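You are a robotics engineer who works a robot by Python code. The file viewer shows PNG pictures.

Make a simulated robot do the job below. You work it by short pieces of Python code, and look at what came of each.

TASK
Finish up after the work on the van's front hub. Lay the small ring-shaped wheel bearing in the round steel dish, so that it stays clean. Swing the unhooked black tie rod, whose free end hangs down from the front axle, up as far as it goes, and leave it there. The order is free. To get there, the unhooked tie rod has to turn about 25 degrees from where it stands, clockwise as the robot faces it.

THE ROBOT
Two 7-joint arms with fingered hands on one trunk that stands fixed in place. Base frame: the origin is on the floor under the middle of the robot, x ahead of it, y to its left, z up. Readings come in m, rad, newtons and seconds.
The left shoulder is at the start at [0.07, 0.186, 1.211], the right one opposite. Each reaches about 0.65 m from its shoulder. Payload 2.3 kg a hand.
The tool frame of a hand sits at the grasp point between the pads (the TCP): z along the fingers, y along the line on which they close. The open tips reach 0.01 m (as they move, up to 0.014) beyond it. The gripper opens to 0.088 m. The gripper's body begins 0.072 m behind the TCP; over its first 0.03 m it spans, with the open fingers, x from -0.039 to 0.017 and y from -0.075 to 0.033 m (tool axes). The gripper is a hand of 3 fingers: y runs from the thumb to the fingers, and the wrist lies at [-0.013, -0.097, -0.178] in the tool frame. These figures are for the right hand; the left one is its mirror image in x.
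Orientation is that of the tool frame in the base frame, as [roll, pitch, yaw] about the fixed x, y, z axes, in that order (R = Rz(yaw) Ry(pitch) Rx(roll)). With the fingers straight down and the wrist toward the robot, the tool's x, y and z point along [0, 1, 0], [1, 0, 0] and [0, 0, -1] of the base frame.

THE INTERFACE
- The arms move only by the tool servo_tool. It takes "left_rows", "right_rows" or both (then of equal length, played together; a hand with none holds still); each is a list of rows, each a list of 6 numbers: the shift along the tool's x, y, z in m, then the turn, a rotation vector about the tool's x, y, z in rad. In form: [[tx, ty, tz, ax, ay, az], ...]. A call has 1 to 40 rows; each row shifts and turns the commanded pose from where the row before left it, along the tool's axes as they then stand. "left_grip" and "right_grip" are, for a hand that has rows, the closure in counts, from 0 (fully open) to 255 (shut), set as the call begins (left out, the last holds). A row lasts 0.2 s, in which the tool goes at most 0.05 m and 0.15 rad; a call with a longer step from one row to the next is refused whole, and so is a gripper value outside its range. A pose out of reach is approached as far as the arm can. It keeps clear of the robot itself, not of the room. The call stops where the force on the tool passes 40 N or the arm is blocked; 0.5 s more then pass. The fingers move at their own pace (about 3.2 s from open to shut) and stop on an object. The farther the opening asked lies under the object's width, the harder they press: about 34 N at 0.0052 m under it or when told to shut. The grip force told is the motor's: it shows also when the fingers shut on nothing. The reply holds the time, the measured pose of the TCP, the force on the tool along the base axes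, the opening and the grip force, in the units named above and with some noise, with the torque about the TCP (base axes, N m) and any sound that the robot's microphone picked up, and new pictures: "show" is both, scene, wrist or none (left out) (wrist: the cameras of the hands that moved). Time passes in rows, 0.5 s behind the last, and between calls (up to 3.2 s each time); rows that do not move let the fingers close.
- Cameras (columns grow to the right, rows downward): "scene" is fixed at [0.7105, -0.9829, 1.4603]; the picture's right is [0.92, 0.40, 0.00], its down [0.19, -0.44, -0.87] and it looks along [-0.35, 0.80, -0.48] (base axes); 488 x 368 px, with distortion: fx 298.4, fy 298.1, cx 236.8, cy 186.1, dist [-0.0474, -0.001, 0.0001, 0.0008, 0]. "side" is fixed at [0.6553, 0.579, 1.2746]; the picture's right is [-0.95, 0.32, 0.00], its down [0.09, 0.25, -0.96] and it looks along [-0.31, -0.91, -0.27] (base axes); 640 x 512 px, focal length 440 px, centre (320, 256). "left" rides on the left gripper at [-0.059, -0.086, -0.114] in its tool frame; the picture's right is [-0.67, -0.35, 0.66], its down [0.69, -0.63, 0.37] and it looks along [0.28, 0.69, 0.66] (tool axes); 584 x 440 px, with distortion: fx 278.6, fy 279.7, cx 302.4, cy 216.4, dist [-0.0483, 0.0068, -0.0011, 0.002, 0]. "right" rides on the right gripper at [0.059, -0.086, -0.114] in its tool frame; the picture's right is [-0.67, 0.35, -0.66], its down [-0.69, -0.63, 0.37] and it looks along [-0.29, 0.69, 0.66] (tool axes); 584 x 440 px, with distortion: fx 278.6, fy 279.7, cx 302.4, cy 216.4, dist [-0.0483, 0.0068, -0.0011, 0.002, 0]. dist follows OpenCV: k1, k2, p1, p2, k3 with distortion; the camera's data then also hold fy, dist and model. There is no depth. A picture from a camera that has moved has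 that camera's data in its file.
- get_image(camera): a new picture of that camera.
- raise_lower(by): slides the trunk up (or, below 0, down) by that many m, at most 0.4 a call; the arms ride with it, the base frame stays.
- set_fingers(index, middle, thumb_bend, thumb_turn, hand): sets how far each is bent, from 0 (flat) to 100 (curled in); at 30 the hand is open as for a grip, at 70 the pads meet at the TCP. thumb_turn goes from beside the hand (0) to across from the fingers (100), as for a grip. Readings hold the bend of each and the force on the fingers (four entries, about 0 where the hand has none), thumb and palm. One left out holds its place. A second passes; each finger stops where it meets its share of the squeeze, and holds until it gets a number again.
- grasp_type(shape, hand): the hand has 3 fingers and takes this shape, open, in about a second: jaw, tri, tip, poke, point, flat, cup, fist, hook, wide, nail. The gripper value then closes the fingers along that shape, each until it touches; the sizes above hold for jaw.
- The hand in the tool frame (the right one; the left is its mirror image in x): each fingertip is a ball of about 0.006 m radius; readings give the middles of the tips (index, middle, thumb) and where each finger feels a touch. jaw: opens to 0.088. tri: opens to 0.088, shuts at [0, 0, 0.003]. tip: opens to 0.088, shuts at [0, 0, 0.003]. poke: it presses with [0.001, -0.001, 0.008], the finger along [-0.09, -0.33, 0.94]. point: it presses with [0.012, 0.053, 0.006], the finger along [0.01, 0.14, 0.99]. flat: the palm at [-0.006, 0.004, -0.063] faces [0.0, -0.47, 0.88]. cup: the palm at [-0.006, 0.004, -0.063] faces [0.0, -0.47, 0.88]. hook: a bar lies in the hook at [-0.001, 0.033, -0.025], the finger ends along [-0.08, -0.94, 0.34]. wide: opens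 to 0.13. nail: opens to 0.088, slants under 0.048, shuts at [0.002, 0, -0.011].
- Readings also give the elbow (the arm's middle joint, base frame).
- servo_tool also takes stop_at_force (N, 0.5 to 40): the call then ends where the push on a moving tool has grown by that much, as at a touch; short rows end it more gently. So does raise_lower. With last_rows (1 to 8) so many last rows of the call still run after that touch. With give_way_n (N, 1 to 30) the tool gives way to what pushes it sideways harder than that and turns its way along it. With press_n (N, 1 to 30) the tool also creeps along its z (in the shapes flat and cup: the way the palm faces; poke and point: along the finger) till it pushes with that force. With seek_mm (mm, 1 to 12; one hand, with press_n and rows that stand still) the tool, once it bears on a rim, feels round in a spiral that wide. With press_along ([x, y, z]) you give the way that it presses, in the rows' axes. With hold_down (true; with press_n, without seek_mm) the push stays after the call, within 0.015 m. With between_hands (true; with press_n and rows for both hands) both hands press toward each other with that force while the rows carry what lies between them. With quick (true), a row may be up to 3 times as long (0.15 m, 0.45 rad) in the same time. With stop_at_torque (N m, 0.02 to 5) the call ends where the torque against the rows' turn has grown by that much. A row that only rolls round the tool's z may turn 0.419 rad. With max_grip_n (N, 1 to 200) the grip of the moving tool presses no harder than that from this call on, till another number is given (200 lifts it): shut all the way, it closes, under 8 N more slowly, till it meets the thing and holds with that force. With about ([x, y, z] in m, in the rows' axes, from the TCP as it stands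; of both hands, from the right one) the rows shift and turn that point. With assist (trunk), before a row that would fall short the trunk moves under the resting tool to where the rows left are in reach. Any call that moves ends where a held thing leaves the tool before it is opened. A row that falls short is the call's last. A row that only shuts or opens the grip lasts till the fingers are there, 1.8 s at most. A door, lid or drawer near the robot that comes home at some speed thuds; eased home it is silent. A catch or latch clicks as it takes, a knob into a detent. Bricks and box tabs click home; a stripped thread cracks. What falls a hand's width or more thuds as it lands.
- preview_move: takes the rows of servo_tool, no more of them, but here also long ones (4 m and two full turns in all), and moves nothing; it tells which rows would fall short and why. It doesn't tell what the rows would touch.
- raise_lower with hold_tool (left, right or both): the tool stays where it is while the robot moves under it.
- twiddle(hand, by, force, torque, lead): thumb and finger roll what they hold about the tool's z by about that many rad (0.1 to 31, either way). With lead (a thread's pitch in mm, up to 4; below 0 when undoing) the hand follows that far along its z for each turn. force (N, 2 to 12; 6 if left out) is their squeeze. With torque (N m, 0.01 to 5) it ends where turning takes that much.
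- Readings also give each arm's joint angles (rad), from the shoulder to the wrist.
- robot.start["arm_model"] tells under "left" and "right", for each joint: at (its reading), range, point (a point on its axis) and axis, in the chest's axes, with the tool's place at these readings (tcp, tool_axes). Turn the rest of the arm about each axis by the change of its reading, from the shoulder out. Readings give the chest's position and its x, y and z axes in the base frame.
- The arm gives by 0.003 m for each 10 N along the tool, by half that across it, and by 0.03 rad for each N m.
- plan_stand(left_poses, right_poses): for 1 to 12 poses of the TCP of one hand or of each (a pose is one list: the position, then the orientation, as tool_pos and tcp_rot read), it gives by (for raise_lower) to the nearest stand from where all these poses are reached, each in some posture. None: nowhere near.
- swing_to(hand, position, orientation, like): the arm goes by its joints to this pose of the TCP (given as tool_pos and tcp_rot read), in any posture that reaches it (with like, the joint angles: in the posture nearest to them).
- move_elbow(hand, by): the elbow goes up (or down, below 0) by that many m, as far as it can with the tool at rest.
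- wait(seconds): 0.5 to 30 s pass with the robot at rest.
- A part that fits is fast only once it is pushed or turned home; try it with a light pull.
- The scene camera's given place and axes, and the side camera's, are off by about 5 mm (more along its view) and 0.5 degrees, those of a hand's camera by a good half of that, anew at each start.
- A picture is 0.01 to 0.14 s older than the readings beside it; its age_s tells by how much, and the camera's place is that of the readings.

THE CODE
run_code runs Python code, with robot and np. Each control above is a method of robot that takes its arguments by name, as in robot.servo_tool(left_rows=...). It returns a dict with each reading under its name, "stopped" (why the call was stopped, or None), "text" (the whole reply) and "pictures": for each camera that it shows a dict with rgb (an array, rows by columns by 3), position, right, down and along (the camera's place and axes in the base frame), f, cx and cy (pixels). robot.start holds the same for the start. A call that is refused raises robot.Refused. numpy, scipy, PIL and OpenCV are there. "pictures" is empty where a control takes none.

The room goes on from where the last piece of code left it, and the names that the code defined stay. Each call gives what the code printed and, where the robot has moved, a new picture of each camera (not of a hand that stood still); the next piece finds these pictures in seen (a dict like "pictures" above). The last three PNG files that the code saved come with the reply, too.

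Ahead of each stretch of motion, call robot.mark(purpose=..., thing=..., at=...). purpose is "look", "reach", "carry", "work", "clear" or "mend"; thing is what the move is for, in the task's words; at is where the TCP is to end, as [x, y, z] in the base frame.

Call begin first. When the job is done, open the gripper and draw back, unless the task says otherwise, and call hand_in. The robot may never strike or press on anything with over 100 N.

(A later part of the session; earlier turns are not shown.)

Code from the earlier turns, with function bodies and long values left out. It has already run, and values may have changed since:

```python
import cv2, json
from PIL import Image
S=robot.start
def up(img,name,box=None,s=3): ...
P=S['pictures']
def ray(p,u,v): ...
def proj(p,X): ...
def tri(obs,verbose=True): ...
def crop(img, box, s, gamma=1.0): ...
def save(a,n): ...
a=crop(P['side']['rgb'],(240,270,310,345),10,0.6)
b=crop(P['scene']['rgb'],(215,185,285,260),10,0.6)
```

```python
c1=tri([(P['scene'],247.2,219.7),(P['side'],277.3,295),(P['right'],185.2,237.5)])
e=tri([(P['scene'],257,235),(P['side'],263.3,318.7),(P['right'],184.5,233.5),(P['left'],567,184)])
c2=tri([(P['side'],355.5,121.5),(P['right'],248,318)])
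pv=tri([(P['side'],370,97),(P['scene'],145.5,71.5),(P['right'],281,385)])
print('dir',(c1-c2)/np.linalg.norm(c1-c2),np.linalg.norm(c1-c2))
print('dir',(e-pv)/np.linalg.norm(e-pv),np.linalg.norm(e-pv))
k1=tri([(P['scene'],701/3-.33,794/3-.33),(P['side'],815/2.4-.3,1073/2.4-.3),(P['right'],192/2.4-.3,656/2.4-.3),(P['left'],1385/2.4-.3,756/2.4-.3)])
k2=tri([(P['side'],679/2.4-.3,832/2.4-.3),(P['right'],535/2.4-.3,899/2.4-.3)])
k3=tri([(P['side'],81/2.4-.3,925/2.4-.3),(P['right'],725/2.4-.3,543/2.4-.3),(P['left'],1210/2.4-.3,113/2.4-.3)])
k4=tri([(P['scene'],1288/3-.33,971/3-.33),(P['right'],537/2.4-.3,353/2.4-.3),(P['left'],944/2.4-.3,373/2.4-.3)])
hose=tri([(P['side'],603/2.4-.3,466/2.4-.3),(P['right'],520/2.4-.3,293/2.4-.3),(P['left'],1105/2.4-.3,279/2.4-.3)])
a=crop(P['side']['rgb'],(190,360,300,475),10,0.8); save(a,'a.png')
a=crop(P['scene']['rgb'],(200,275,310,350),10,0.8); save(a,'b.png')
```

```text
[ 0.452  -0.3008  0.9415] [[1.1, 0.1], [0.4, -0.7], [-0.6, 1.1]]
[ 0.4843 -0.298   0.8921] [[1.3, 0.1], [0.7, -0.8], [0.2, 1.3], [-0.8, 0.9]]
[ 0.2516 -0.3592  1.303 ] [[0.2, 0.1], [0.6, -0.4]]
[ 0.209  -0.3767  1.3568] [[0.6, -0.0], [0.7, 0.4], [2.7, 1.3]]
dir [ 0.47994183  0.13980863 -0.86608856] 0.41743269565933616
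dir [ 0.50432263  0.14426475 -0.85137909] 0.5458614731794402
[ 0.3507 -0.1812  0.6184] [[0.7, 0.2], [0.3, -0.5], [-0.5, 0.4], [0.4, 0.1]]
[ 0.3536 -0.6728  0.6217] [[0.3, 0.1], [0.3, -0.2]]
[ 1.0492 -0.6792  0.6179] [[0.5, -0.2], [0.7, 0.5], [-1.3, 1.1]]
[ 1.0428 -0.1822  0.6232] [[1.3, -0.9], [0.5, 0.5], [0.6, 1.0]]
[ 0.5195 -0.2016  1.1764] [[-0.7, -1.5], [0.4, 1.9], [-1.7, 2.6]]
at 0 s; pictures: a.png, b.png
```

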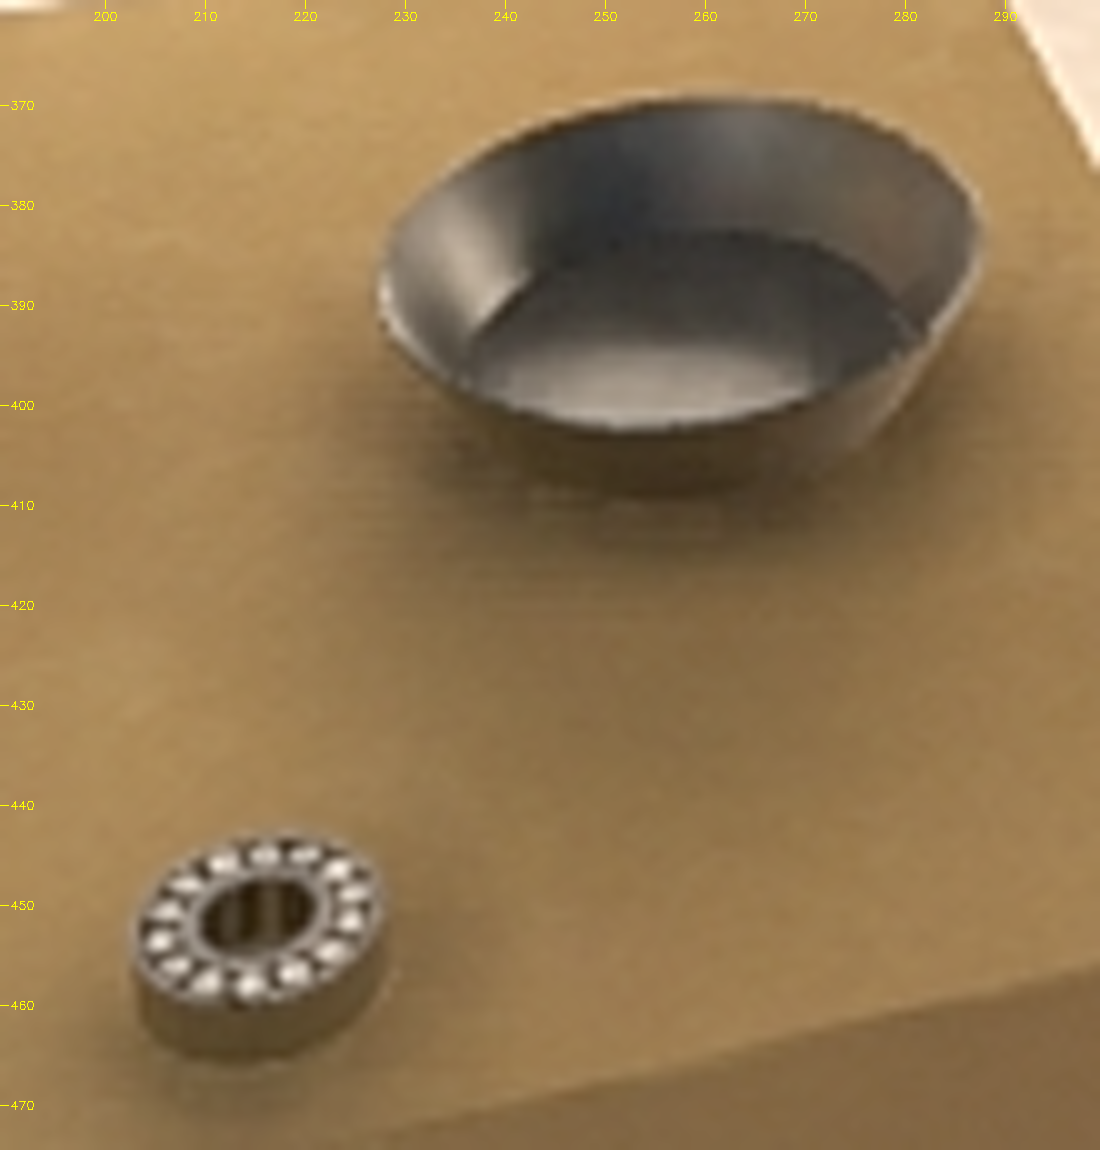

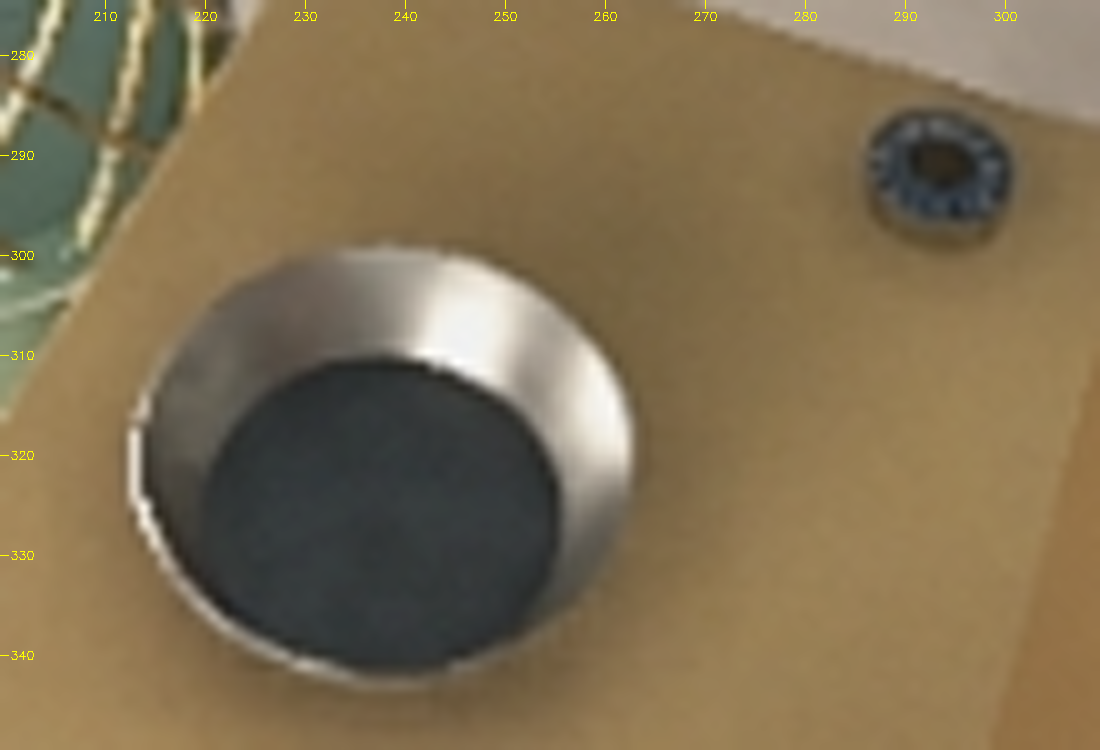

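```python
from scipy.spatial.transform import Rotation as Ro, Slerp
from scipy.optimize import least_squares
np.set_printoptions(precision=4,suppress=True,linewidth=160)
print('stud');stud=tri([(P['scene'],250.3,242.2),(P['side'],270.8,330.7),(P['right'],176,245.5)])
print((stud-e)/np.linalg.norm(stud-e))
print('cap');cap=tri([(P['scene'],259.2,232.3),(P['side'],260.3,314.7),(P['left'],563.5,180)])
print((stud-cap)/np.linalg.norm(stud-cap))
print('eye');eye=tri([(P['side'],78,186),(P['right'],307,96.5)])
print('hose bend');hb=tri([(P['side'],182/2.4,155/2.4),(P['right'],790/2.4,55/2.4)])
print('damper');d1=tri([(P['side'],718/2.4,200/2.4),(P['scene'],189,65)])
d0=tri([(P['side'],371,77),(P['scene'],142,54),(P['right'],345,410)])
AM=S['arm_model']
def fk(hand,q,chest=None,axes=None):
    m=AM[hand]; pts=np.array(m['point'],float); ax=np.array(m['axis'],float)
    ax/=np.linalg.norm(ax,axis=1)[:,None]
    R=np.eye(3);t=np.zeros(3);out=[]
    for i in range(7):
        out.append(R@pts[i]+t)
        Ri=Ro.from_rotvec(ax[i]*(q[i]-m['at'][i])).as_matrix()
        t=R@(pts[i]-Ri@pts[i])+t; R=R@Ri
    p=R@np.array(m['tcp'])+t; Rt=R@np.array(m['tool_axes']).T
    C=np.array(S['chest position']) if chest is None else np.array(chest)
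    A=np.array(S['chest axes']).T if axes is None else np.array(axes).T
    return A@p+C,A@Rt,np.array(out)@A.T+C
for h in('left','right'):
    p,R,J=fk(h,S[h+'_joint angles']);print(p,S[h+'_tool_pos']);print(R);print(J)
print(fk('right',np.zeros(7)))
save(crop(P['side']['rgb'],(0,0,330,230),4,0.5),'a.png')
save(crop(P['side']['rgb'],(310,0,640,330),4,0.5),'b.png')
save(crop(P['right']['rgb'],(200,0,584,440),3,0.45),'c.png')
```

```text
stud
[ 0.4655 -0.3021  0.8592] [[1.5, 0.6], [1.7, -0.9], [-0.0, 0.4]]
[-0.4928 -0.1096 -0.8632]
cap
[ 0.4895 -0.2983  0.9022] [[0.8, 0.6], [1.1, -0.9], [-0.2, 0.3]]
[-0.4866 -0.0777 -0.8702]
eye
[ 0.8007 -0.2702  1.1881] [[1.0, 1.4], [0.9, -0.9]]
hose bend
[ 0.7638 -0.1992  1.3549] [[6.2, 14.4], [7.2, -10.3]]
damper
[ 0.3616 -0.4252  1.3846] [[-0.0, 0.3], [0.0, -0.3]]
[ 0.2059 -0.3836  1.399 ] [[0.1, 0.3], [-1.2, -0.6], [-1.7, -6.5]]
[ 0.3734 -0.0336  1.3463] [0.3781, -0.0357, 1.3444]
[[-0.0007  1.      0.0015]
 [ 1.      0.0007 -0.0003]
 [-0.0003  0.0015 -1.    ]]
[[ 0.0691  0.1323  1.2114]
 [ 0.0691  0.186   1.2114]
 [ 0.1037  0.1748  1.2697]
 [ 0.1849  0.1261  1.4008]
 [ 0.219   0.0889  1.4513]
 [ 0.2762 -0.021   1.524 ]
 [ 0.3093 -0.021   1.4801]]
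[ 0.2434 -0.3256  1.3953] [0.2483, -0.3288, 1.3947]
[[-0.0005  1.      0.0009]
 [ 1.      0.0005 -0.0018]
 [-0.0018  0.0009 -1.    ]]
[[ 0.0691 -0.1321  1.2114]
 [ 0.0691 -0.1858  1.2114]
 [ 0.0854 -0.1768  1.2775]
 [ 0.1229 -0.1783  1.4348]
 [ 0.1339 -0.2204  1.4914]
 [ 0.1464 -0.338   1.5731]
 [ 0.1795 -0.338   1.5292]]
(array([ 0.0396, -0.1733,  0.5711]), array([[-0.0001,  0.7988, -0.6017],
       [ 1.    ,  0.0001,  0.    ],
       [ 0.0001, -0.6017, -0.7988]]), array([[ 0.0691, -0.1321,  1.2114],
       [ 0.0691, -0.1858,  1.2114],
       [ 0.0691, -0.1859,  1.1428],
       [ 0.0461, -0.1859,  0.9827],
       [ 0.0691, -0.1859,  0.9151],
       [ 0.0691, -0.1859,  0.7715],
       [ 0.0692, -0.1859,  0.7164]]))
at 0 s; pictures: a.png, b.png, c.png
```

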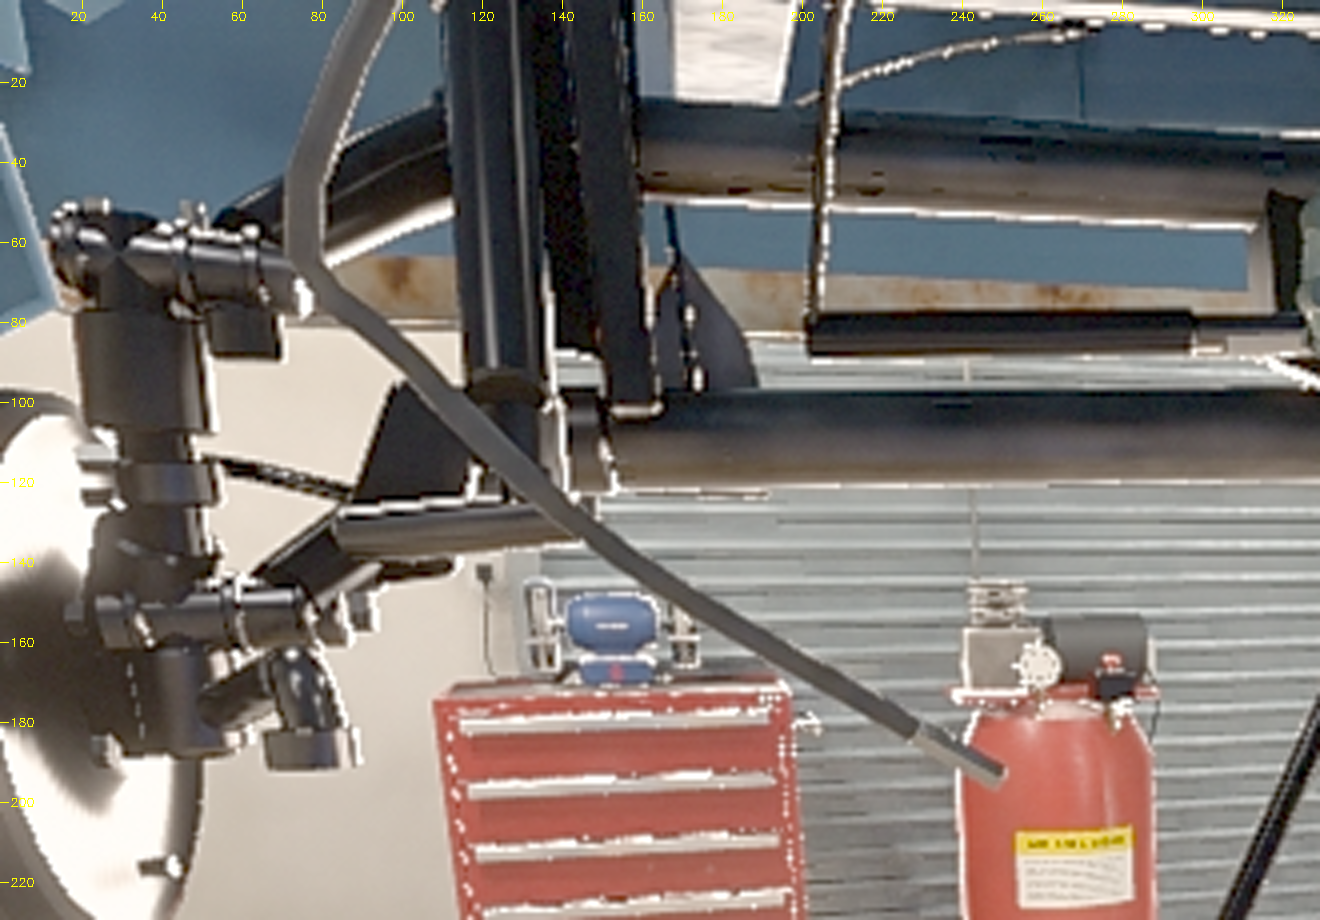

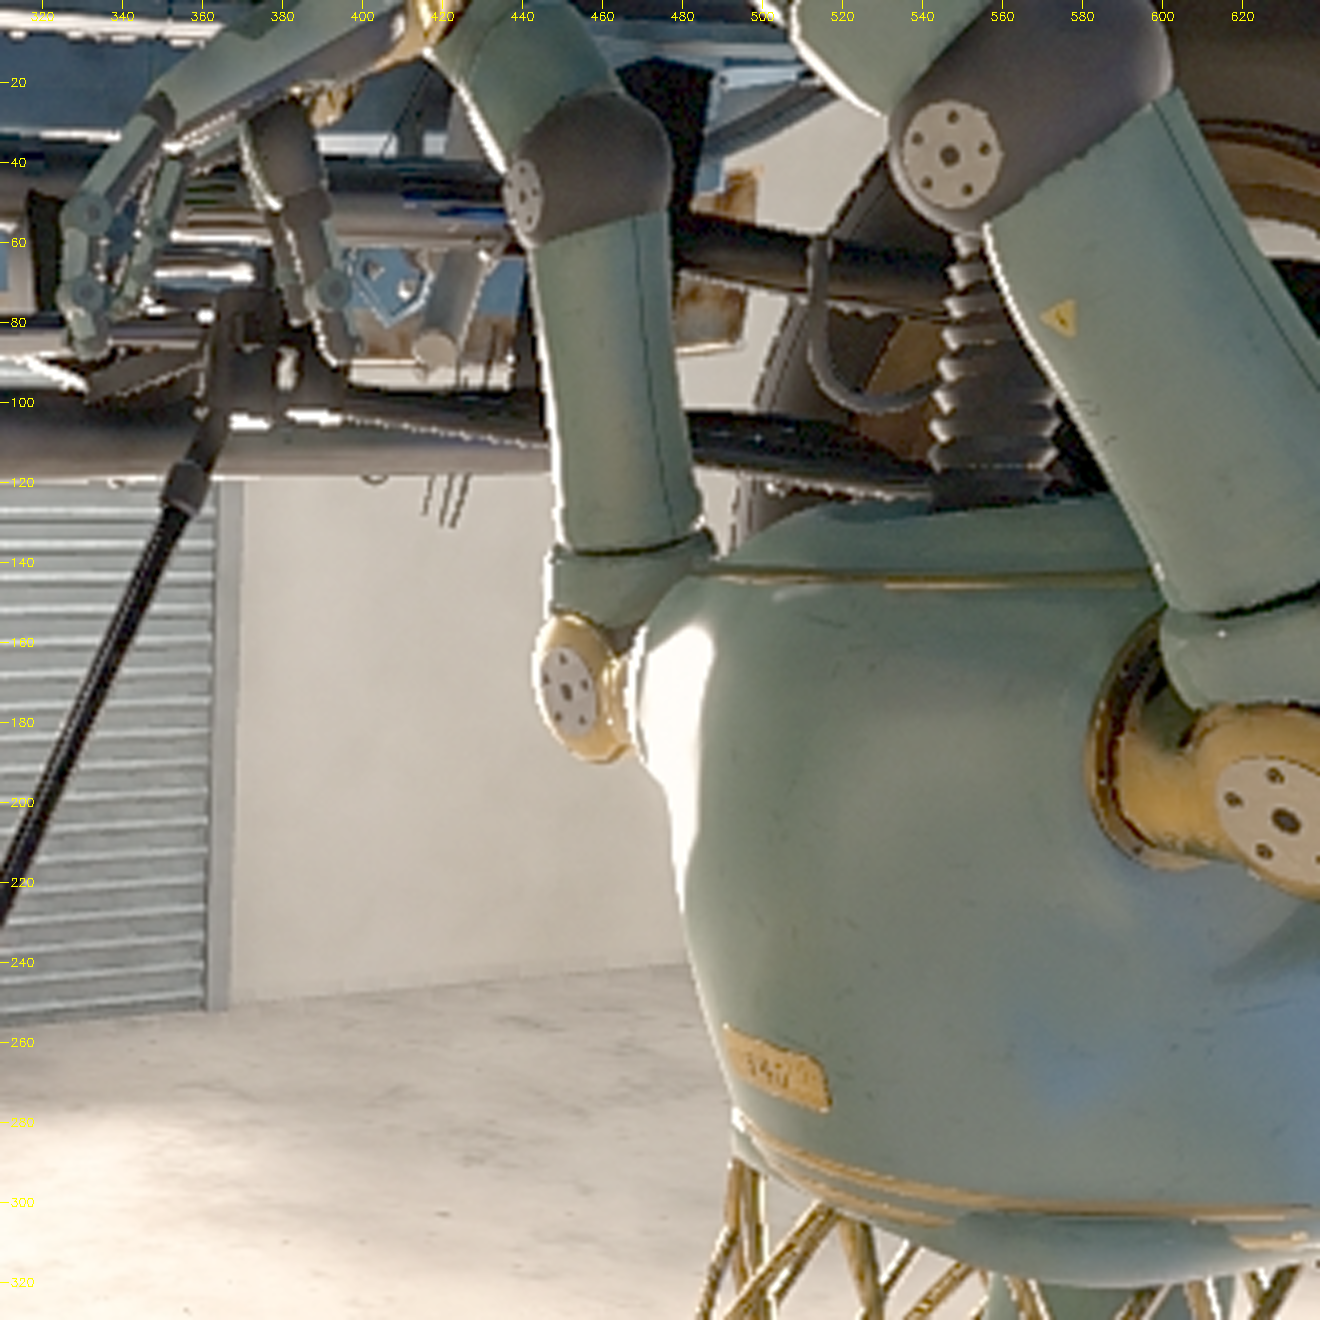

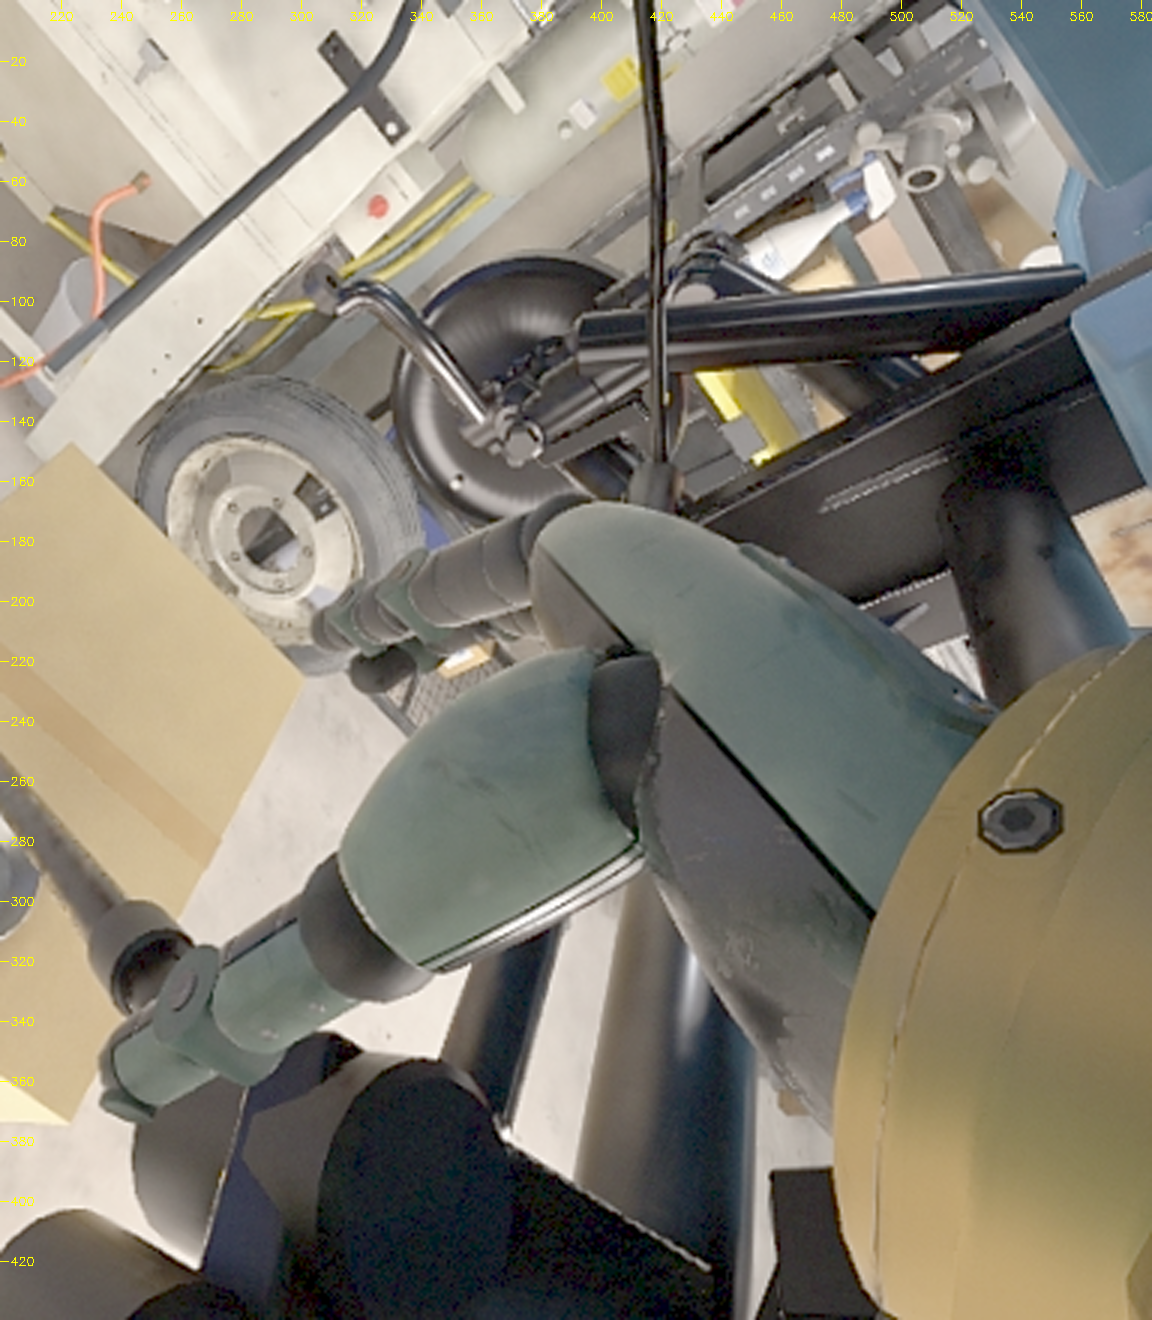

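```python
def plane(p,a,b):
    o,r1=ray(p,*a);_,r2=ray(p,*b);n=np.cross(r1,r2);n/=np.linalg.norm(n);return o,n
def hit(p,uv,pl):
    o,r=ray(p,*uv);return o+r*((pl[0]-o)@pl[1])/(r@pl[1])
pl=plane(P['side'],(203,78),(208,0))
print('pipe',[hit(P['right'],uv,pl) for uv in[(418,155),(418,70),(413,0)]],[hit(P['left'],uv,pl) for uv in[(108,0),(88,120),(72,208)]])
pl=plane(P['side'],(76,65),(250,193))
print('hose',[hit(P['right'],uv,pl) for uv in[(215,123),(234,107),(280,65),(326,25)]],[hit(P['left'],uv,pl) for uv in[(460,116),(434,94),(380,47),(328,0)]])
pl=plane(P['side'],(170,109),(330,109))
print('tube',[hit(P['scene'],uv,pl) for uv in[(120,96),(180,107),(250,120)]])
pl=plane(P['side'],(400,102),(540,119))
print('other rod',[hit(P['side'],uv,(np.array([0.17,-0.377,0]),np.array([0.27,0.96,0]))) for uv in[(400,102),(480,109),(540,119)]])
# rod centre line from dark pixels
def centre_line(img,p0,p1,half=9):
    g=img.astype(float).mean(2);p0=np.array(p0,float);p1=np.array(p1,float);pts=[]
    for y in range(int(p0[1]),int(p1[1])):
        x=p0[0]+(p1[0]-p0[0])*(y-p0[1])/(p1[1]-p0[1]);xs=np.arange(int(x)-half,int(x)+half+1);v=g[y,xs]
        bg=min(v[:2].mean(),v[-2:].mean());fg=np.sort(v)[:4].mean()
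        if bg-fg<25: continue
        w=np.clip((bg-v)/(bg-fg)*1.4-0.2,0,1);pts.append([(w*xs).sum()/w.sum(),y,w.sum()])
    pts=np.array(pts);c=np.polyfit(pts[:,1],pts[:,0],1);print('sd',np.std(np.polyval(c,pts[:,1])-pts[:,0]),'w',np.median(pts[:,2]))
    return (np.polyval(c,p0[1]),p0[1]),(np.polyval(c,p1[1]),p1[1])
ls=centre_line(P['side']['rgb'],(350,132),(283,284));lc=centre_line(P['scene']['rgb'],(188,132),(242,212),7)
print(ls,lc)
pl=plane(P['scene'],*lc);A0=hit(P['side'],ls[0],pl);A1=hit(P['side'],ls[1],pl);print(A0,A1,(A1-A0)/np.linalg.norm(A1-A0))
r=robot.preview_move(right_rows=[[0.1,0.05,0,0,0,0]]);print(r)
```

```text
pipe [array([ 0.5689, -0.441 ,  1.381 ]), array([ 0.5678, -0.3394,  1.4425]), array([ 0.5678, -0.2735,  1.477 ])] [array([ 0.5825, -0.0513,  1.4839]), array([0.593 , 0.049 , 1.4588]), array([0.6044, 0.1625, 1.4339])]
hose [array([ 0.5194, -0.1988,  1.1748]), array([ 0.5515, -0.2009,  1.2003]), array([ 0.6359, -0.2019,  1.2676]), array([ 0.7254, -0.2045,  1.339 ])] [array([ 0.5209, -0.205 ,  1.176 ]), array([ 0.5515, -0.2039,  1.2004]), array([ 0.6195, -0.2032,  1.2545]), array([ 0.6917, -0.205 ,  1.3121])]
tube [array([ 0.2778, -0.5449,  1.3386]), array([ 0.4286, -0.569 ,  1.3372]), array([ 0.5603, -0.5892,  1.3359])]
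other rod [array([ 0.1389, -0.3683,  1.3472]), array([-0.0422, -0.3173,  1.3325]), array([-0.1826, -0.2778,  1.3107])]
sd 0.1432287260461097 w 7.1682757968410105
sd 0.21548445940314406 w 6.301276595744681
((np.float64(351.6886854764185), np.float64(132.0)), (np.float64(282.4482169830116), np.float64(284.0))) ((np.float64(189.6363263700739), np.float64(132.0)), (np.float64(241.14744715381119), np.float64(212.0)))
[ 0.2608 -0.3591  1.2809] [ 0.4387 -0.3098  0.9607] [ 0.4811  0.1336 -0.8664]
{'stopped': None, 'text': "right hand would fall short: row 1 (row 1: the arm would meet the robot's body; short by 0.042 m and 0.0 rad; another posture of the arm reaches the last pose; with assist the robot looks for a place from which the rows are in reach)\nright fingertips at the last pose, as now bent (base frame): [[0.346, -0.222, 1.392], [0.347, -0.236, 1.391], [0.247, -0.227, 1.393]]", 'right hand would fall short': "row 1 (row 1: the arm would meet the robot's body; short by 0.042 m and 0.0 rad; another posture of the arm reaches the last pose; with assist the robot looks for a place from which the rows are in reach)", 'right fingertips at the last pose, as now bent (base frame)': [[0.346, -0.222, 1.392], [0.347, -0.236, 1.391], [0.247, -0.227, 1.393]], 'pictures': {}}
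at 0 s; pictures: scene, side
```

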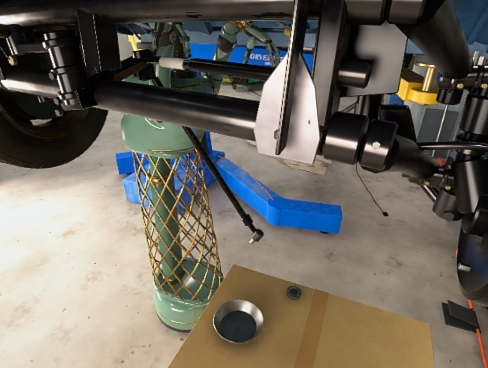

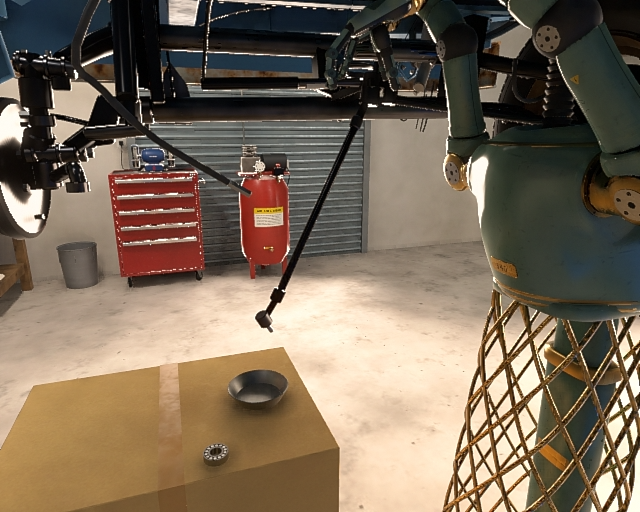

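```python
LO,HI=np.array(AM['right']['range']).T
q0=np.array(S['right_joint angles'])
C0=np.array(S['chest position'])
_m=AM['right'];_pts=np.array(_m['point'],float);_ax=np.array(_m['axis'],float);_ax/=np.linalg.norm(_ax,axis=1)[:,None]
_K=[np.array([[0,-a[2],a[1]],[a[2],0,-a[0]],[-a[1],a[0],0]]) for a in _ax];_A=np.array(S['chest axes']).T
def fkb(Q,dz=0.):
    Q=np.atleast_2d(Q);n=len(Q);R=np.tile(np.eye(3),(n,1,1));t=np.zeros((n,3));out=[]
    for i in range(7):
        out.append(R@_pts[i]+t);a=(Q[:,i]-_m['at'][i])[:,None,None]
        Ri=np.eye(3)+np.sin(a)*_K[i]+(1-np.cos(a))*(_K[i]@_K[i])
        t=np.einsum('nij,nj->ni',R,_pts[i]-Ri@_pts[i])+t;R=R@Ri
    p=R@np.array(_m['tcp'])+t;Rt=R@np.array(_m['tool_axes']).T;C=C0+[0,0,dz]
    return p@_A.T+C,_A@Rt,np.stack(out,1)@_A.T+C
def ik(p,R,qi,dz=0.,w=0.01,qn=None):
    qn=qi if qn is None else qn
    def f(q):
        a,B,_=fkb(q,dz);return np.r_[(a[0]-p)*5,Ro.from_matrix(B[0]@R.T).as_rotvec(),w*(q-qn)]
    s=least_squares(f,np.clip(qi,LO+.03,HI-.03),bounds=(LO+.02,HI-.02));return s.x,np.linalg.norm(s.fun[:6])
HS=np.array([[0.005,0.049,0.002,.01],[-0.009,0.05,0.003,.01],[0,-0.05,0.001,.01],[0,0.053,-0.02,.018],[0,0.05,-0.047,.02],[0,0.02,-0.088,.025],[0,-0.04,-0.03,.014],[0,-0.03,-0.065,.02],[-0.01,-0.02,-0.11,.033],[-0.013,-0.064,-0.134,.035],[0.059,-0.086,-0.114,.025]])
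def spheres(Q,dz=0.):
    p,R,J=fkb(Q,dz)
    H=np.einsum('nij,kj->nki',R,HS[:,:3])+p[:,None]
    arm=[J[:,1]+(J[:,3]-J[:,1])*s for s in(.5,.75,1)]+[J[:,3]+(J[:,5]-J[:,3])*s for s in(.25,.5,.75,1)]
    return np.concatenate([H,np.stack(arm,1)],1),np.r_[HS[:,3],[.04,.04,.045,.04,.038,.035,.035]]
def segd(X,a,b):
    a=np.array(a,float);b=np.array(b,float);d=b-a;t=np.clip((X-a)@d/max(d@d,1e-9),0,1);return np.linalg.norm(X-a-t[...,None]*d,axis=-1)
u0=(A1-A0)/np.linalg.norm(A1-A0)
PV=np.array([0.209,-0.376,1.357])
hd=np.arctan2(u0[1],u0[0]);AX=np.array([np.sin(hd),-np.cos(hd),0])  # positive turn about AX lifts the rod
Jl=fk('left',S['left_joint angles'])[2]
def obst(ang=0.,dz=0.):
    Rr=Ro.from_rotvec(AX*ang);f=lambda x:PV+Rr.apply(x-PV);z=np.array([0,0,dz])
    return dict(rod=(f(c2),f(c1),.012),rodend=(f(cap),f(stud),.016),piv=([.207,-.38,1.33],[.207,-.38,1.40],.022),other=([.17,-.377,1.352],[-.18,-.278,1.31],.018),
     damper=([.206,-.384,1.399],[.57,-.46,1.38],.014),tube=([-.2,-.47,1.338],[.7,-.61,1.336],.032),hose=([.52,-.202,1.176],[.76,-.204,1.365],.008),pipe=([.568,-.44,1.38],[.57,-.25,1.485],.006),pipe2=([.57,-.25,1.485],[.6,.16,1.44],.006),
     chest=(z+[0,-.03,1.17],z+[0,.03,1.17],.135),col=(z+[0,0,1.05],[0,0,.3],.14),head=(z+[0.01,0,1.47],z+[0.01,0,1.55],.11),
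     lfore=(z+Jl[3],z+Jl[5],.04),lhand=(z+Jl[5],z+[.41,-.035,1.41],.035),lf=(z+[.43,-.035,1.40],z+[.43,-.035,1.345],.02),lt=(z+[.35,-.035,1.42],z+[.328,-.035,1.345],.015),lcam=(z+[.294,-.095,1.461],z+[.294,-.095,1.461],.028))
def clear(Q,O,dz=0.):
    X,r=spheres(Q,dz);return {k:(segd(X,a,b)-r-rr) for k,(a,b,rr) in O.items()}
def rep(Q,O,dz=0.,th=0.07):
    return {k:round(float(v.min()),3) for k,v in clear(Q,O,dz).items() if v.min()<th}
O0=obst();print(rep(q0,O0))
T0=np.cross(AX,u0);print('tangent',T0,'axis',AX)
def rodpt(r): return A0+u0*(r-(A0-PV)@u0)
def gripR(tilt=0.,spin=0.):
    R=np.stack([-u0,AX,T0],1)
    return Ro.from_rotvec(-u0*spin).as_matrix()@R@Ro.from_rotvec([0,-tilt,0]).as_matrix()
rng=np.random.default_rng(0)
for tilt in(0,.35):
  for spin in(0,-.4,-.8):
    R=gripR(tilt,spin);g=rodpt(.43);sols=[]
    for k in range(14):
        q,er=ik(g,R,rng.uniform(LO,HI),qn=np.array([0,.3,0,1.3,0,0,0]))
        if er<2e-3 and not any(np.abs(q-s).max()<.2 for s in sols): sols.append(q)
    print('tilt',tilt,'spin',spin,'z',R[:,2])
    for q in sols:
        Rr=Ro.from_rotvec(AX*np.radians(28));q2,er=ik(PV+Rr.apply(g-PV),Rr.as_matrix()@R,q)
        print('  ',q.round(2),q2.round(2),round(er,4),rep(q,O0),rep(q2,obst(np.radians(28))))
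```

```text
{'piv': 0.024, 'other': 0.043, 'damper': 0.036, 'chest': 0.061, 'head': 0.059}
tangent [0.8349 0.2317 0.4993] axis [ 0.2675 -0.9636  0.    ]
tilt 0 spin 0 z [0.8349 0.2317 0.4993]
   [ 0.87  0.74  0.95  1.29 -0.78  1.93  1.41] [ 1.08  0.14  1.13  0.22 -0.64  1.47  1.72] 0.0378 {'rod': 0.023} {'rod': 0.024, 'hose': 0.032, 'chest': 0.058}
   [ 0.74 -0.38 -1.19  1.29 -1.64 -1.44 -0.59] [ 1.08 -0.06 -1.14  0.22 -1.54 -1.38 -1.24] 0.0374 {'rod': 0.023, 'chest': 0.017, 'col': 0.042} {'rod': 0.024, 'hose': 0.032, 'chest': 0.058}
   [ 0.41  0.81  1.76  1.29  1.86 -1.61 -1.92] [ 1.01  0.14  1.8   0.22  1.85 -1.41 -1.47] 0.0374 {'rod': 0.023} {'rod': 0.024, 'hose': 0.032, 'chest': 0.058}
tilt 0 spin -0.4 z [ 0.8731 -0.1618  0.4599]
   [ 0.41  0.66  1.91  1.41  2.11 -1.78 -2.18] [ 1.07  0.02  1.97  0.3   2.12 -1.47 -1.74] 0.0054 {'rod': 0.021} {'rod': 0.021, 'hose': 0.032, 'chest': 0.052}
   [1.29 0.13 0.15 1.41 0.68 1.99 2.03] [ 1.26 -0.08  0.21  0.28  0.71  1.5   1.63] 0.0053 {'rod': 0.02, 'chest': 0.068} {'rod': 0.021, 'hose': 0.032, 'chest': 0.051}
   [ 0.73  0.68  1.4   1.41 -0.68  1.99  1.14] [ 1.13  0.03  1.53  0.29 -0.6   1.52  1.45] 0.0055 {'rod': 0.021} {'rod': 0.021, 'hose': 0.032, 'chest': 0.052}
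tilt 0 spin -0.8 z [ 0.7735 -0.5298  0.3479]
   [ 1.4  -0.38 -0.3   1.35 -1.51 -1.4  -1.13] [ 1.38 -0.24 -0.28  0.22 -1.47 -1.45 -1.73] 0.0408 {'rod': 0.019, 'chest': 0.034} {'rod': 0.019, 'hose': 0.027, 'chest': 0.046}
   [ 0.51  0.45  2.04  1.35 -0.82  1.99  0.81] [ 1.22 -0.12  2.13  0.22 -0.76  1.54  1.22] 0.0412 {'rod': 0.019, 'chest': 0.064} {'rod': 0.019, 'hose': 0.027, 'chest': 0.046}
   [ 0.38  0.37  2.28  1.35  2.11 -1.86 -2.42] [ 1.2  -0.13  2.35  0.22  2.16 -1.52 -1.94] 0.0408 {'rod': 0.019, 'chest': 0.055} {'rod': 0.019, 'hose': 0.027, 'chest': 0.046}
tilt 0.35 spin 0 z [0.9492 0.2635 0.172 ]
   [ 0.02 -0.38 -2.3   1.73  1.81  0.53  2.75] [ 0.74 -0.38 -2.19  1.16  2.23  0.64  2.15] 0.0004 {'rod': 0.021, 'chest': -0.015, 'col': -0.039} {'rod': 0.022, 'hose': 0.038, 'chest': 0.02, 'col': 0.049}
   [ 1.39  0.19 -0.18  1.73  0.28  1.99  1.97] [ 1.61  0.08 -0.02  1.15  0.37  1.65  1.85] 0.0002 {'rod': 0.021} {'rod': 0.022, 'hose': 0.038}
   [ 2.85  2.55 -0.21  1.73  1.56 -0.76 -2.48] [ 2.95  2.55 -0.    2.02  1.79 -0.52 -2.6 ] 0.6677 {'rod': 0.022, 'chest': 0.056} {'rod': 0.059, 'chest': 0.06}
   [ 1.08 -0.38 -0.84  1.73 -2.16 -1.57 -0.6 ] [ 1.41 -0.35 -0.84  1.16 -2.03 -1.31 -0.92] 0.0002 {'rod': 0.022, 'chest': 0.028, 'col': 0.064} {'rod': 0.022, 'hose': 0.038, 'chest': 0.042}
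   [ 0.01 -0.38 -2.3   1.73 -1.33 -0.52 -0.39] [ 0.74 -0.38 -2.2   1.16 -0.91 -0.64 -0.99] 0.0004 {'rod': 0.022, 'chest': -0.015, 'col': -0.039} {'rod': 0.022, 'hose': 0.038, 'chest': 0.02, 'col': 0.049}
   [ 2.91  2.4  -0.38  1.73 -1.46  0.92  0.67] [ 2.95  2.55 -0.    2.02 -1.35  0.52  0.54] 0.6679 {'rod': 0.022, 'chest': 0.066} {'rod': 0.059, 'chest': 0.06}
   [ 0.8   1.06  1.23  1.73  2.21 -1.62 -2.19] [ 1.12  0.63  1.44  1.16  2.27 -1.45 -2.04] 0.0002 {'rod': 0.022} {'rod': 0.022, 'hose': 0.038}
   [ 0.93  1.03  1.05  1.73 -0.86  1.68  1.  ] [ 1.2   0.61  1.29  1.15 -0.78  1.51  1.16] 0.0002 {'rod': 0.022} {'rod': 0.022, 'hose': 0.038}
tilt 0.35 spin -0.4 z [ 0.9851 -0.1062  0.1349]
   [ 0.85  0.9   1.33  1.83  2.62 -1.89 -2.28] [ 1.19  0.51  1.54  1.25  2.65 -1.65 -2.18] 0.0002 {'rod': 0.019} {'rod': 0.019, 'hose': 0.033}
   [ 0.91  0.89  1.25  1.83 -0.48  1.91  0.9 ] [ 1.22  0.51  1.47  1.25 -0.44  1.66  1.  ] 0.0002 {'rod': 0.019} {'rod': 0.019, 'hose': 0.033}
   [1.46 0.45 0.36 1.83 0.27 1.99 1.6 ] [1.66 0.26 0.58 1.25 0.32 1.7  1.51] 0.0002 {'rod': 0.019} {'rod': 0.019, 'hose': 0.033}
   [ 1.44 -0.38 -0.41  1.83 -2.09 -1.41 -0.83] [ 1.72 -0.34 -0.37  1.25 -1.96 -1.24 -1.16] 0.0002 {'rod': 0.019, 'chest': 0.036} {'rod': 0.019, 'hose': 0.033, 'chest': 0.046}
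tilt 0.35 spin -0.8 z [ 0.8916 -0.4519  0.0297]
   [ 0.5   0.65  2.06  1.76  2.57 -1.99 -2.62] [ 1.04  0.26  2.15  1.13  2.55 -1.69 -2.46] 0.0003 {'rod': 0.018} {'rod': 0.018, 'hose': 0.021, 'chest': 0.07}
   [1.45 0.49 0.72 1.76 0.57 1.99 1.48] [1.66 0.24 0.91 1.13 0.56 1.7  1.33] 0.0002 {'rod': 0.018} {'rod': 0.018, 'hose': 0.021}
   [ 1.69 -0.38 -0.19  1.76 -1.75 -1.16 -1.13] [ 1.88 -0.3  -0.13  1.13 -1.61 -1.16 -1.49] 0.0002 {'rod': 0.018, 'chest': 0.04} {'rod': 0.018, 'hose': 0.021, 'chest': 0.05}
   [ 0.5   0.65  2.06  1.76 -0.57  1.99  0.52] [ 1.04  0.26  2.15  1.13 -0.59  1.69  0.68] 0.0003 {'rod': 0.018} {'rod': 0.018, 'hose': 0.021, 'chest': 0.07}
at 0 s; pictures: none, as the robot has not moved
```

```python
Rdown=np.array([[0,1,0],[1,0,0],[0,0,-1.]]).T
def bearR(yaw,ty,tx=0.):
    return Ro.from_rotvec([0,0,yaw]).as_matrix()@Rdown@Ro.from_rotvec([tx,0,0]).as_matrix()@Ro.from_rotvec([0,ty,0]).as_matrix()
qn=np.array([1.2,.25,0.2,.9,0,0,0])
B=np.array([.607,-.234,.632]);D=np.array([.479,-.429,.636])
for dz in(-.34,-.38,-.40):
    print('dz',dz)
    for yaw,ty,tx in[(-.2,0,0),(-.45,.17,-.05),(-.55,.26,-.07),(-.65,.35,-.07),(0.2,-.26,-.07)]:
        R=bearR(yaw,ty,tx);q,er=ik(B,R,qn,dz);R2=bearR(yaw-.2,ty,tx);q2,er2=ik(D,R2,q,dz)
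        print('  ',yaw,ty,tx,R[:,2].round(2),q.round(2),round(er,3),q2.round(2),round(er2,3))
    for tilt,spin in[(0,0),(.35,0),(.35,-.4),(.5,0),(.5,-.4),(.5,-.8),(.35,-1.57)]:
        R=gripR(tilt,spin);g=rodpt(.44);q,er=ik(g,R,np.array([.9,.4,0,2,-1.2,0.3,0]),dz)
        qp,ep=ik(g-T0*.05,R,q,dz)
        Rr=Ro.from_rotvec(AX*np.radians(28));q2,er2=ik(PV+Rr.apply(g-PV),Rr.as_matrix()@R,q,dz)
        print('  rod',tilt,spin,qp.round(2),q.round(2),q2.round(2),round(er+ep+er2,3),rep(qp,obst(0,dz),dz),rep(q2,obst(np.radians(28),dz),dz))
for row in([.06,0,0,0,0,0],[.09,0,0,0,0,0],[.07,.03,.01,0,0,0],[.08,.06,.02,0,0,0],[.1,.08,.03,0,0,0],[.1,.1,.05,0,0,0]):
    print(row,robot.preview_move(right_rows=[row])['text'].split('\n')[0])
```

```text
.35 0 [ 2.16  1.83  1.35  2.49  0.24  1.04 -0.21] [ 2.22  1.55  1.3   2.44  0.22  1.28 -0.1 ] [ 2.04  0.69  1.42  1.3  -0.15  1.05  0.44] 0.115 {'rod': 0.029} {'rod': 0.022, 'hose': 0.045}
  rod 0.35 -0.4 [ 2.95 -0.38 -0.35  2.49 -2.57 -0.88 -1.26] [ 2.95 -0.38 -0.31  2.33 -2.47 -0.79 -1.39] [ 2.54 -0.13 -0.06  1.03 -1.81 -0.86 -2.18] 0.179 {'rod': 0.013, 'chest': 0.037, 'head': 0.016} {'rod': 0.019, 'hose': 0.04, 'chest': 0.064, 'lhand': 0.048, 'lf': 0.061, 'lt': 0.067, 'lcam': 0.03}
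  rod 0.5 0 [ 2.31  1.78  1.4   2.49  0.58  1.21 -0.47] [ 2.31  1.53  1.34  2.4   0.48  1.32 -0.31] [2.1  0.73 1.44 1.35 0.05 1.02 0.2 ] 0.083 {'rod': 0.034} {'rod': 0.02, 'hose': 0.045}
  rod 0.5 -0.4 [ 2.95  1.17  0.68  2.49 -2.38 -1.8  -2.9 ] [ 2.95  0.91  0.59  2.3  -2.3  -1.61 -2.79] [ 2.46  0.31  0.8   1.07 -2.35 -1.18 -2.65] 0.037 {'rod': 0.025} {'rod': 0.018, 'hose': 0.036, 'lhand': 0.054, 'lcam': 0.06}
  rod 0.5 -0.8 [ 2.95  0.67  0.6   2.24 -1.85 -1.79 -2.46] [ 2.95  0.38  0.46  1.96 -1.72 -1.52 -2.54] [ 2.3  -0.08  0.5   0.27 -1.6  -1.25 -2.98] 0.066 {'rod': 0.012} {'rod': 0.017, 'hose': 0.029, 'chest': 0.065, 'lhand': 0.03, 'lf': 0.054, 'lt': 0.053, 'lcam': 0.02}
  rod 0.35 -1.57 [ 2.69  0.01  0.2   1.33 -1.02 -1.79 -2.48] [ 2.44 -0.06  0.19  0.79 -1.07 -1.93 -2.73] [ 2.35 -0.13  0.21  0.21 -1.07 -1.57 -2.76] 0.558 {'rod': -0.015, 'chest': 0.07, 'lhand': 0.042, 'lf': 0.058, 'lt': 0.068, 'lcam': 0.028} {'rod': 0.012, 'hose': 0.057, 'chest': 0.063, 'lhand': 0.028, 'lf': 0.067, 'lt': 0.05, 'lcam': 0.002}
dz -0.38
   -0.2 0 0 [ 0.  0. -1.] [ 1.66  0.1   0.02  0.28 -0.13 -0.73  0.16] 0.003 [ 2.25  0.63 -0.17  1.25 -0.26 -0.25 -0.06] 0.0
   -0.45 0.17 -0.05 [ 0.12  0.13 -0.98] [ 1.65  0.42  1.12  0.73  1.45  0.76 -2.13] 0.002 [ 1.83  1.25  1.1   1.38  1.2   0.79 -2.09] 0.0
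   -0.55 0.26 -0.07 [ 0.19  0.18 -0.96] [ 1.89  0.01 -0.22  0.87  0.14 -0.29  0.51] 0.0 [ 2.31  0.62 -0.27  1.44 -0.13  0.01  0.25] 0.0
   -0.65 0.35 -0.07 [ 0.26  0.23 -0.94] [ 1.91 -0.02 -0.26  0.95  0.26 -0.2   0.55] 0.0 [ 2.32  0.63 -0.27  1.49 -0.08  0.09  0.3 ] 0.0
   0.2 -0.26 -0.07 [ 0.12 -0.24 -0.96] [ 1.85  0.12  0.06  0.74 -0.21 -0.36 -0.24] 0.0 [ 2.32  0.69 -0.14  1.39 -0.39 -0.07 -0.45] 0.0
  rod 0 0 [ 2.08  1.69  1.22  2.49 -0.32  1.23  0.33] [ 2.16  1.45  1.22  2.37 -0.18  1.33  0.31] [ 2.01  0.42  1.33  0.82 -0.4   1.05  0.93] 0.055 {'rod': 0.038} {'rod': 0.023, 'hose': 0.045}
  rod 0.35 0 [ 2.37  1.72  1.39  2.49  0.47  1.23 -0.33] [ 2.36  1.48  1.34  2.35  0.4   1.29 -0.21] [ 2.13  0.62  1.42  1.15 -0.05  0.96  0.36] 0.048 {'rod': 0.04} {'rod': 0.022, 'hose': 0.045}
  rod 0.35 -0.4 [ 2.95 -0.38 -0.48  2.49 -2.78 -0.94 -1.13] [ 2.95 -0.38 -0.37  2.22 -2.48 -0.71 -1.43] [ 2.5  -0.07  0.04  0.77 -1.73 -0.86 -2.48] 0.344 {'rod': 0.02, 'rodend': 0.07, 'chest': 0.038, 'head': 0.016} {'rod': 0.019, 'hose': 0.04, 'chest': 0.068, 'lhand': 0.05, 'lf': 0.066, 'lcam': 0.024}
  rod 0.5 0 [ 2.48  1.68  1.4   2.49  0.67  1.36 -0.49] [ 2.46  1.44  1.36  2.29  0.63  1.34 -0.4 ] [2.19 0.64 1.43 1.18 0.16 0.93 0.11] 0.001 {'rod': 0.047} {'rod': 0.02, 'hose': 0.045}
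  rod 0.5 -0.4 [ 2.95 -0.38 -0.51  2.46 -2.84 -0.82 -1.18] [ 2.95 -0.38 -0.48  2.14 -2.64 -0.48 -1.42] [ 2.57 -0.02  0.13  0.8  -1.64 -0.81 -2.72] 0.481 {'rod': 0.017, 'rodend': 0.058, 'chest': 0.038, 'head': 0.017} {'rod': 0.018, 'hose': 0.037, 'lhand': 0.061, 'lcam': 0.019}
  rod 0.5 -0.8 [ 2.95  0.71  0.74  2.11 -1.85 -1.88 -2.66] [ 2.95  0.44  0.57  1.82 -1.73 -1.62 -2.73] [ 2.39 -0.05  0.47  0.34 -1.58 -1.2  -2.98] 0.159 {'rod': 0.012, 'lcam': 0.051} {'rod': 0.014, 'hose': 0.035, 'chest': 0.067, 'lhand': 0.038, 'lt': 0.06, 'lcam': 0.006}
  rod 0.35 -1.57 [ 2.7  -0.1   0.05  1.15 -0.91 -1.8  -2.7 ] [ 2.39 -0.13  0.01  0.5  -0.99 -1.99 -2.98] [ 2.4  -0.14  0.07  0.21 -0.95 -1.52 -2.82] 0.671 {'rod': -0.015, 'chest': 0.063, 'lhand': 0.04, 'lf': 0.061, 'lt': 0.063, 'lcam': 0.007} {'rod': 0.027, 'hose': 0.069, 'chest': 0.063, 'lhand': 0.031, 'lt': 0.055, 'lcam': -0.01}
dz -0.4
   -0.2 0 0 [ 0.  0. -1.] [ 1.72  0.1   0.02  0.31 -0.13 -0.76  0.16] 0.002 [ 2.32  0.61 -0.2   1.26 -0.25 -0.3  -0.07] 0.0
   -0.45 0.17 -0.05 [ 0.12  0.13 -0.98] [ 1.9   0.04 -0.16  0.75  0.01 -0.45  0.45] 0.0 [ 2.36  0.59 -0.28  1.38 -0.17 -0.13  0.18] 0.0
   -0.55 0.26 -0.07 [ 0.19  0.18 -0.96] [ 1.94  0.01 -0.22  0.88  0.13 -0.32  0.51] 0.0 [ 2.38  0.59 -0.3   1.45 -0.12 -0.04  0.24] 0.0
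   -0.65 0.35 -0.07 [ 0.26  0.23 -0.94] [ 1.97 -0.02 -0.26  0.97  0.24 -0.24  0.56] 0.0 [ 2.39  0.6  -0.31  1.5  -0.06  0.04  0.3 ] 0.0
   0.2 -0.26 -0.07 [ 0.12 -0.24 -0.96] [ 1.91  0.12  0.07  0.75 -0.22 -0.4  -0.24] 0.0 [ 2.38  0.67 -0.17  1.4  -0.38 -0.12 -0.46] 0.0
  rod 0 0 [ 2.17  1.67  1.26  2.49 -0.17  1.23  0.24] [ 2.22  1.43  1.26  2.34 -0.09  1.31  0.25] [ 2.04  0.37  1.32  0.71 -0.37  0.98  0.93] 0.039 {'rod': 0.041} {'rod': 0.023, 'hose': 0.045}
  rod 0.35 0 [ 2.45  1.68  1.38  2.49  0.52  1.3  -0.34] [ 2.43  1.44  1.34  2.3   0.48  1.3  -0.26] [2.17 0.57 1.42 1.05 0.   0.9  0.32] 0.002 {'rod': 0.047} {'rod': 0.022, 'hose': 0.045}
  rod 0.35 -0.4 [ 2.95 -0.38 -0.53  2.45 -2.84 -0.92 -1.1 ] [ 2.95 -0.38 -0.41  2.14 -2.47 -0.65 -1.46] [ 2.43 -0.05  0.13  0.55 -1.68 -0.87 -2.68] 0.434 {'rod': 0.02, 'rodend': 0.065, 'chest': 0.038, 'head': 0.017} {'rod': 0.019, 'hose': 0.04, 'chest': 0.07, 'lhand': 0.054, 'lcam': 0.025}
  rod 0.5 0 [ 2.56  1.62  1.4   2.43  0.74  1.39 -0.53] [ 2.52  1.39  1.36  2.23  0.7   1.35 -0.44] [2.23 0.59 1.42 1.07 0.23 0.88 0.06] 0.001 {'rod': 0.047} {'rod': 0.02, 'hose': 0.045}
  rod 0.5 -0.4 [ 2.95 -0.38 -0.54  2.39 -2.84 -0.78 -1.19] [ 2.95 -0.38 -0.53  2.03 -2.65 -0.35 -1.43] [ 2.49 -0.    0.22  0.57 -1.59 -0.85 -2.93] 0.565 {'rod': 0.011, 'rodend': 0.049, 'chest': 0.038, 'head': 0.017} {'rod': 0.018, 'hose': 0.037, 'lhand': 0.063, 'lcam': 0.019}
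  rod 0.5 -0.8 [ 2.95 -0.38 -0.28  1.69 -0.89 -0.89 -2.95] [ 2.95 -0.38 -0.25  1.6  -0.89 -0.88 -2.98] [ 2.42 -0.05  0.42  0.37 -1.54 -1.16 -2.98] 0.627 {'rod': -0.007, 'rodend': 0.047, 'chest': 0.036, 'head': 0.015, 'lcam': 0.016} {'rod': 0.015, 'hose': 0.041, 'chest': 0.067, 'lhand': 0.042, 'lt': 0.064, 'lcam': 0.002}
  rod 0.35 -1.57 [ 2.68 -0.05  0.12  1.03 -1.   -1.9  -2.76] [ 2.44 -0.11  0.09  0.53 -1.08 -1.99 -2.98] [ 2.42 -0.13  0.16  0.21 -1.05 -1.51 -2.84] 0.764 {'rod': -0.015, 'chest': 0.066, 'lhand': 0.042, 'lf': 0.067, 'lt': 0.066, 'lcam': 0.005} {'rod': 0.035, 'chest': 0.064, 'lfore': 0.067, 'lhand': 0.033, 'lt': 0.059, 'lcam': -0.014}
[0.06, 0, 0, 0, 0, 0] right hand would fall short: row 1 (row 1: the arm would meet the robot's body; short by 0.004 m and 0.0 rad; the last pose is in reach with the trunk moved by 0.05 m; with assist the robot looks for a place from which the rows are in reach)
[0.09, 0, 0, 0, 0, 0] right hand would fall short: row 1 (row 1: the arm would meet the robot's body; short by 0.033 m and 0.0 rad; another posture of the arm reaches the last pose; with assist the robot looks for a place from which the rows are in reach)
[0.07, 0.03, 0.01, 0, 0, 0] right hand would fall short: row 1 (row 1: the arm would meet the robot's body; short by 0.018 m and 0.0 rad; the last pose is in reach with the trunk moved by 0.05 m; with assist the robot looks for a place from which the rows are in reach)
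[0.08, 0.06, 0.02, 0, 0, 0] right hand would fall short: row 1 (row 1: the arm would meet the robot's body; short by 0.035 m and 0.0 rad; another posture of the arm reaches the last pose; with assist the robot looks for a place from which the rows are in reach)
[0.1, 0.08, 0.03, 0, 0, 0] right hand would fall short: row 1 (row 1: the arm would meet the robot's body; short by 0.064 m and 0.0 rad; another posture of the arm reaches the last pose; with assist the robot looks for a place from which the rows are in reach)
[0.1, 0.1, 0.05, 0, 0, 0] right hand would fall short: row 1 (row 1: the arm would meet the robot's body; short by 0.081 m and 0.0 rad; another posture of the arm reaches the last pose; with assist the robot looks for a place from which the rows are in reach)
at 0 s; pictures: scene, side
```

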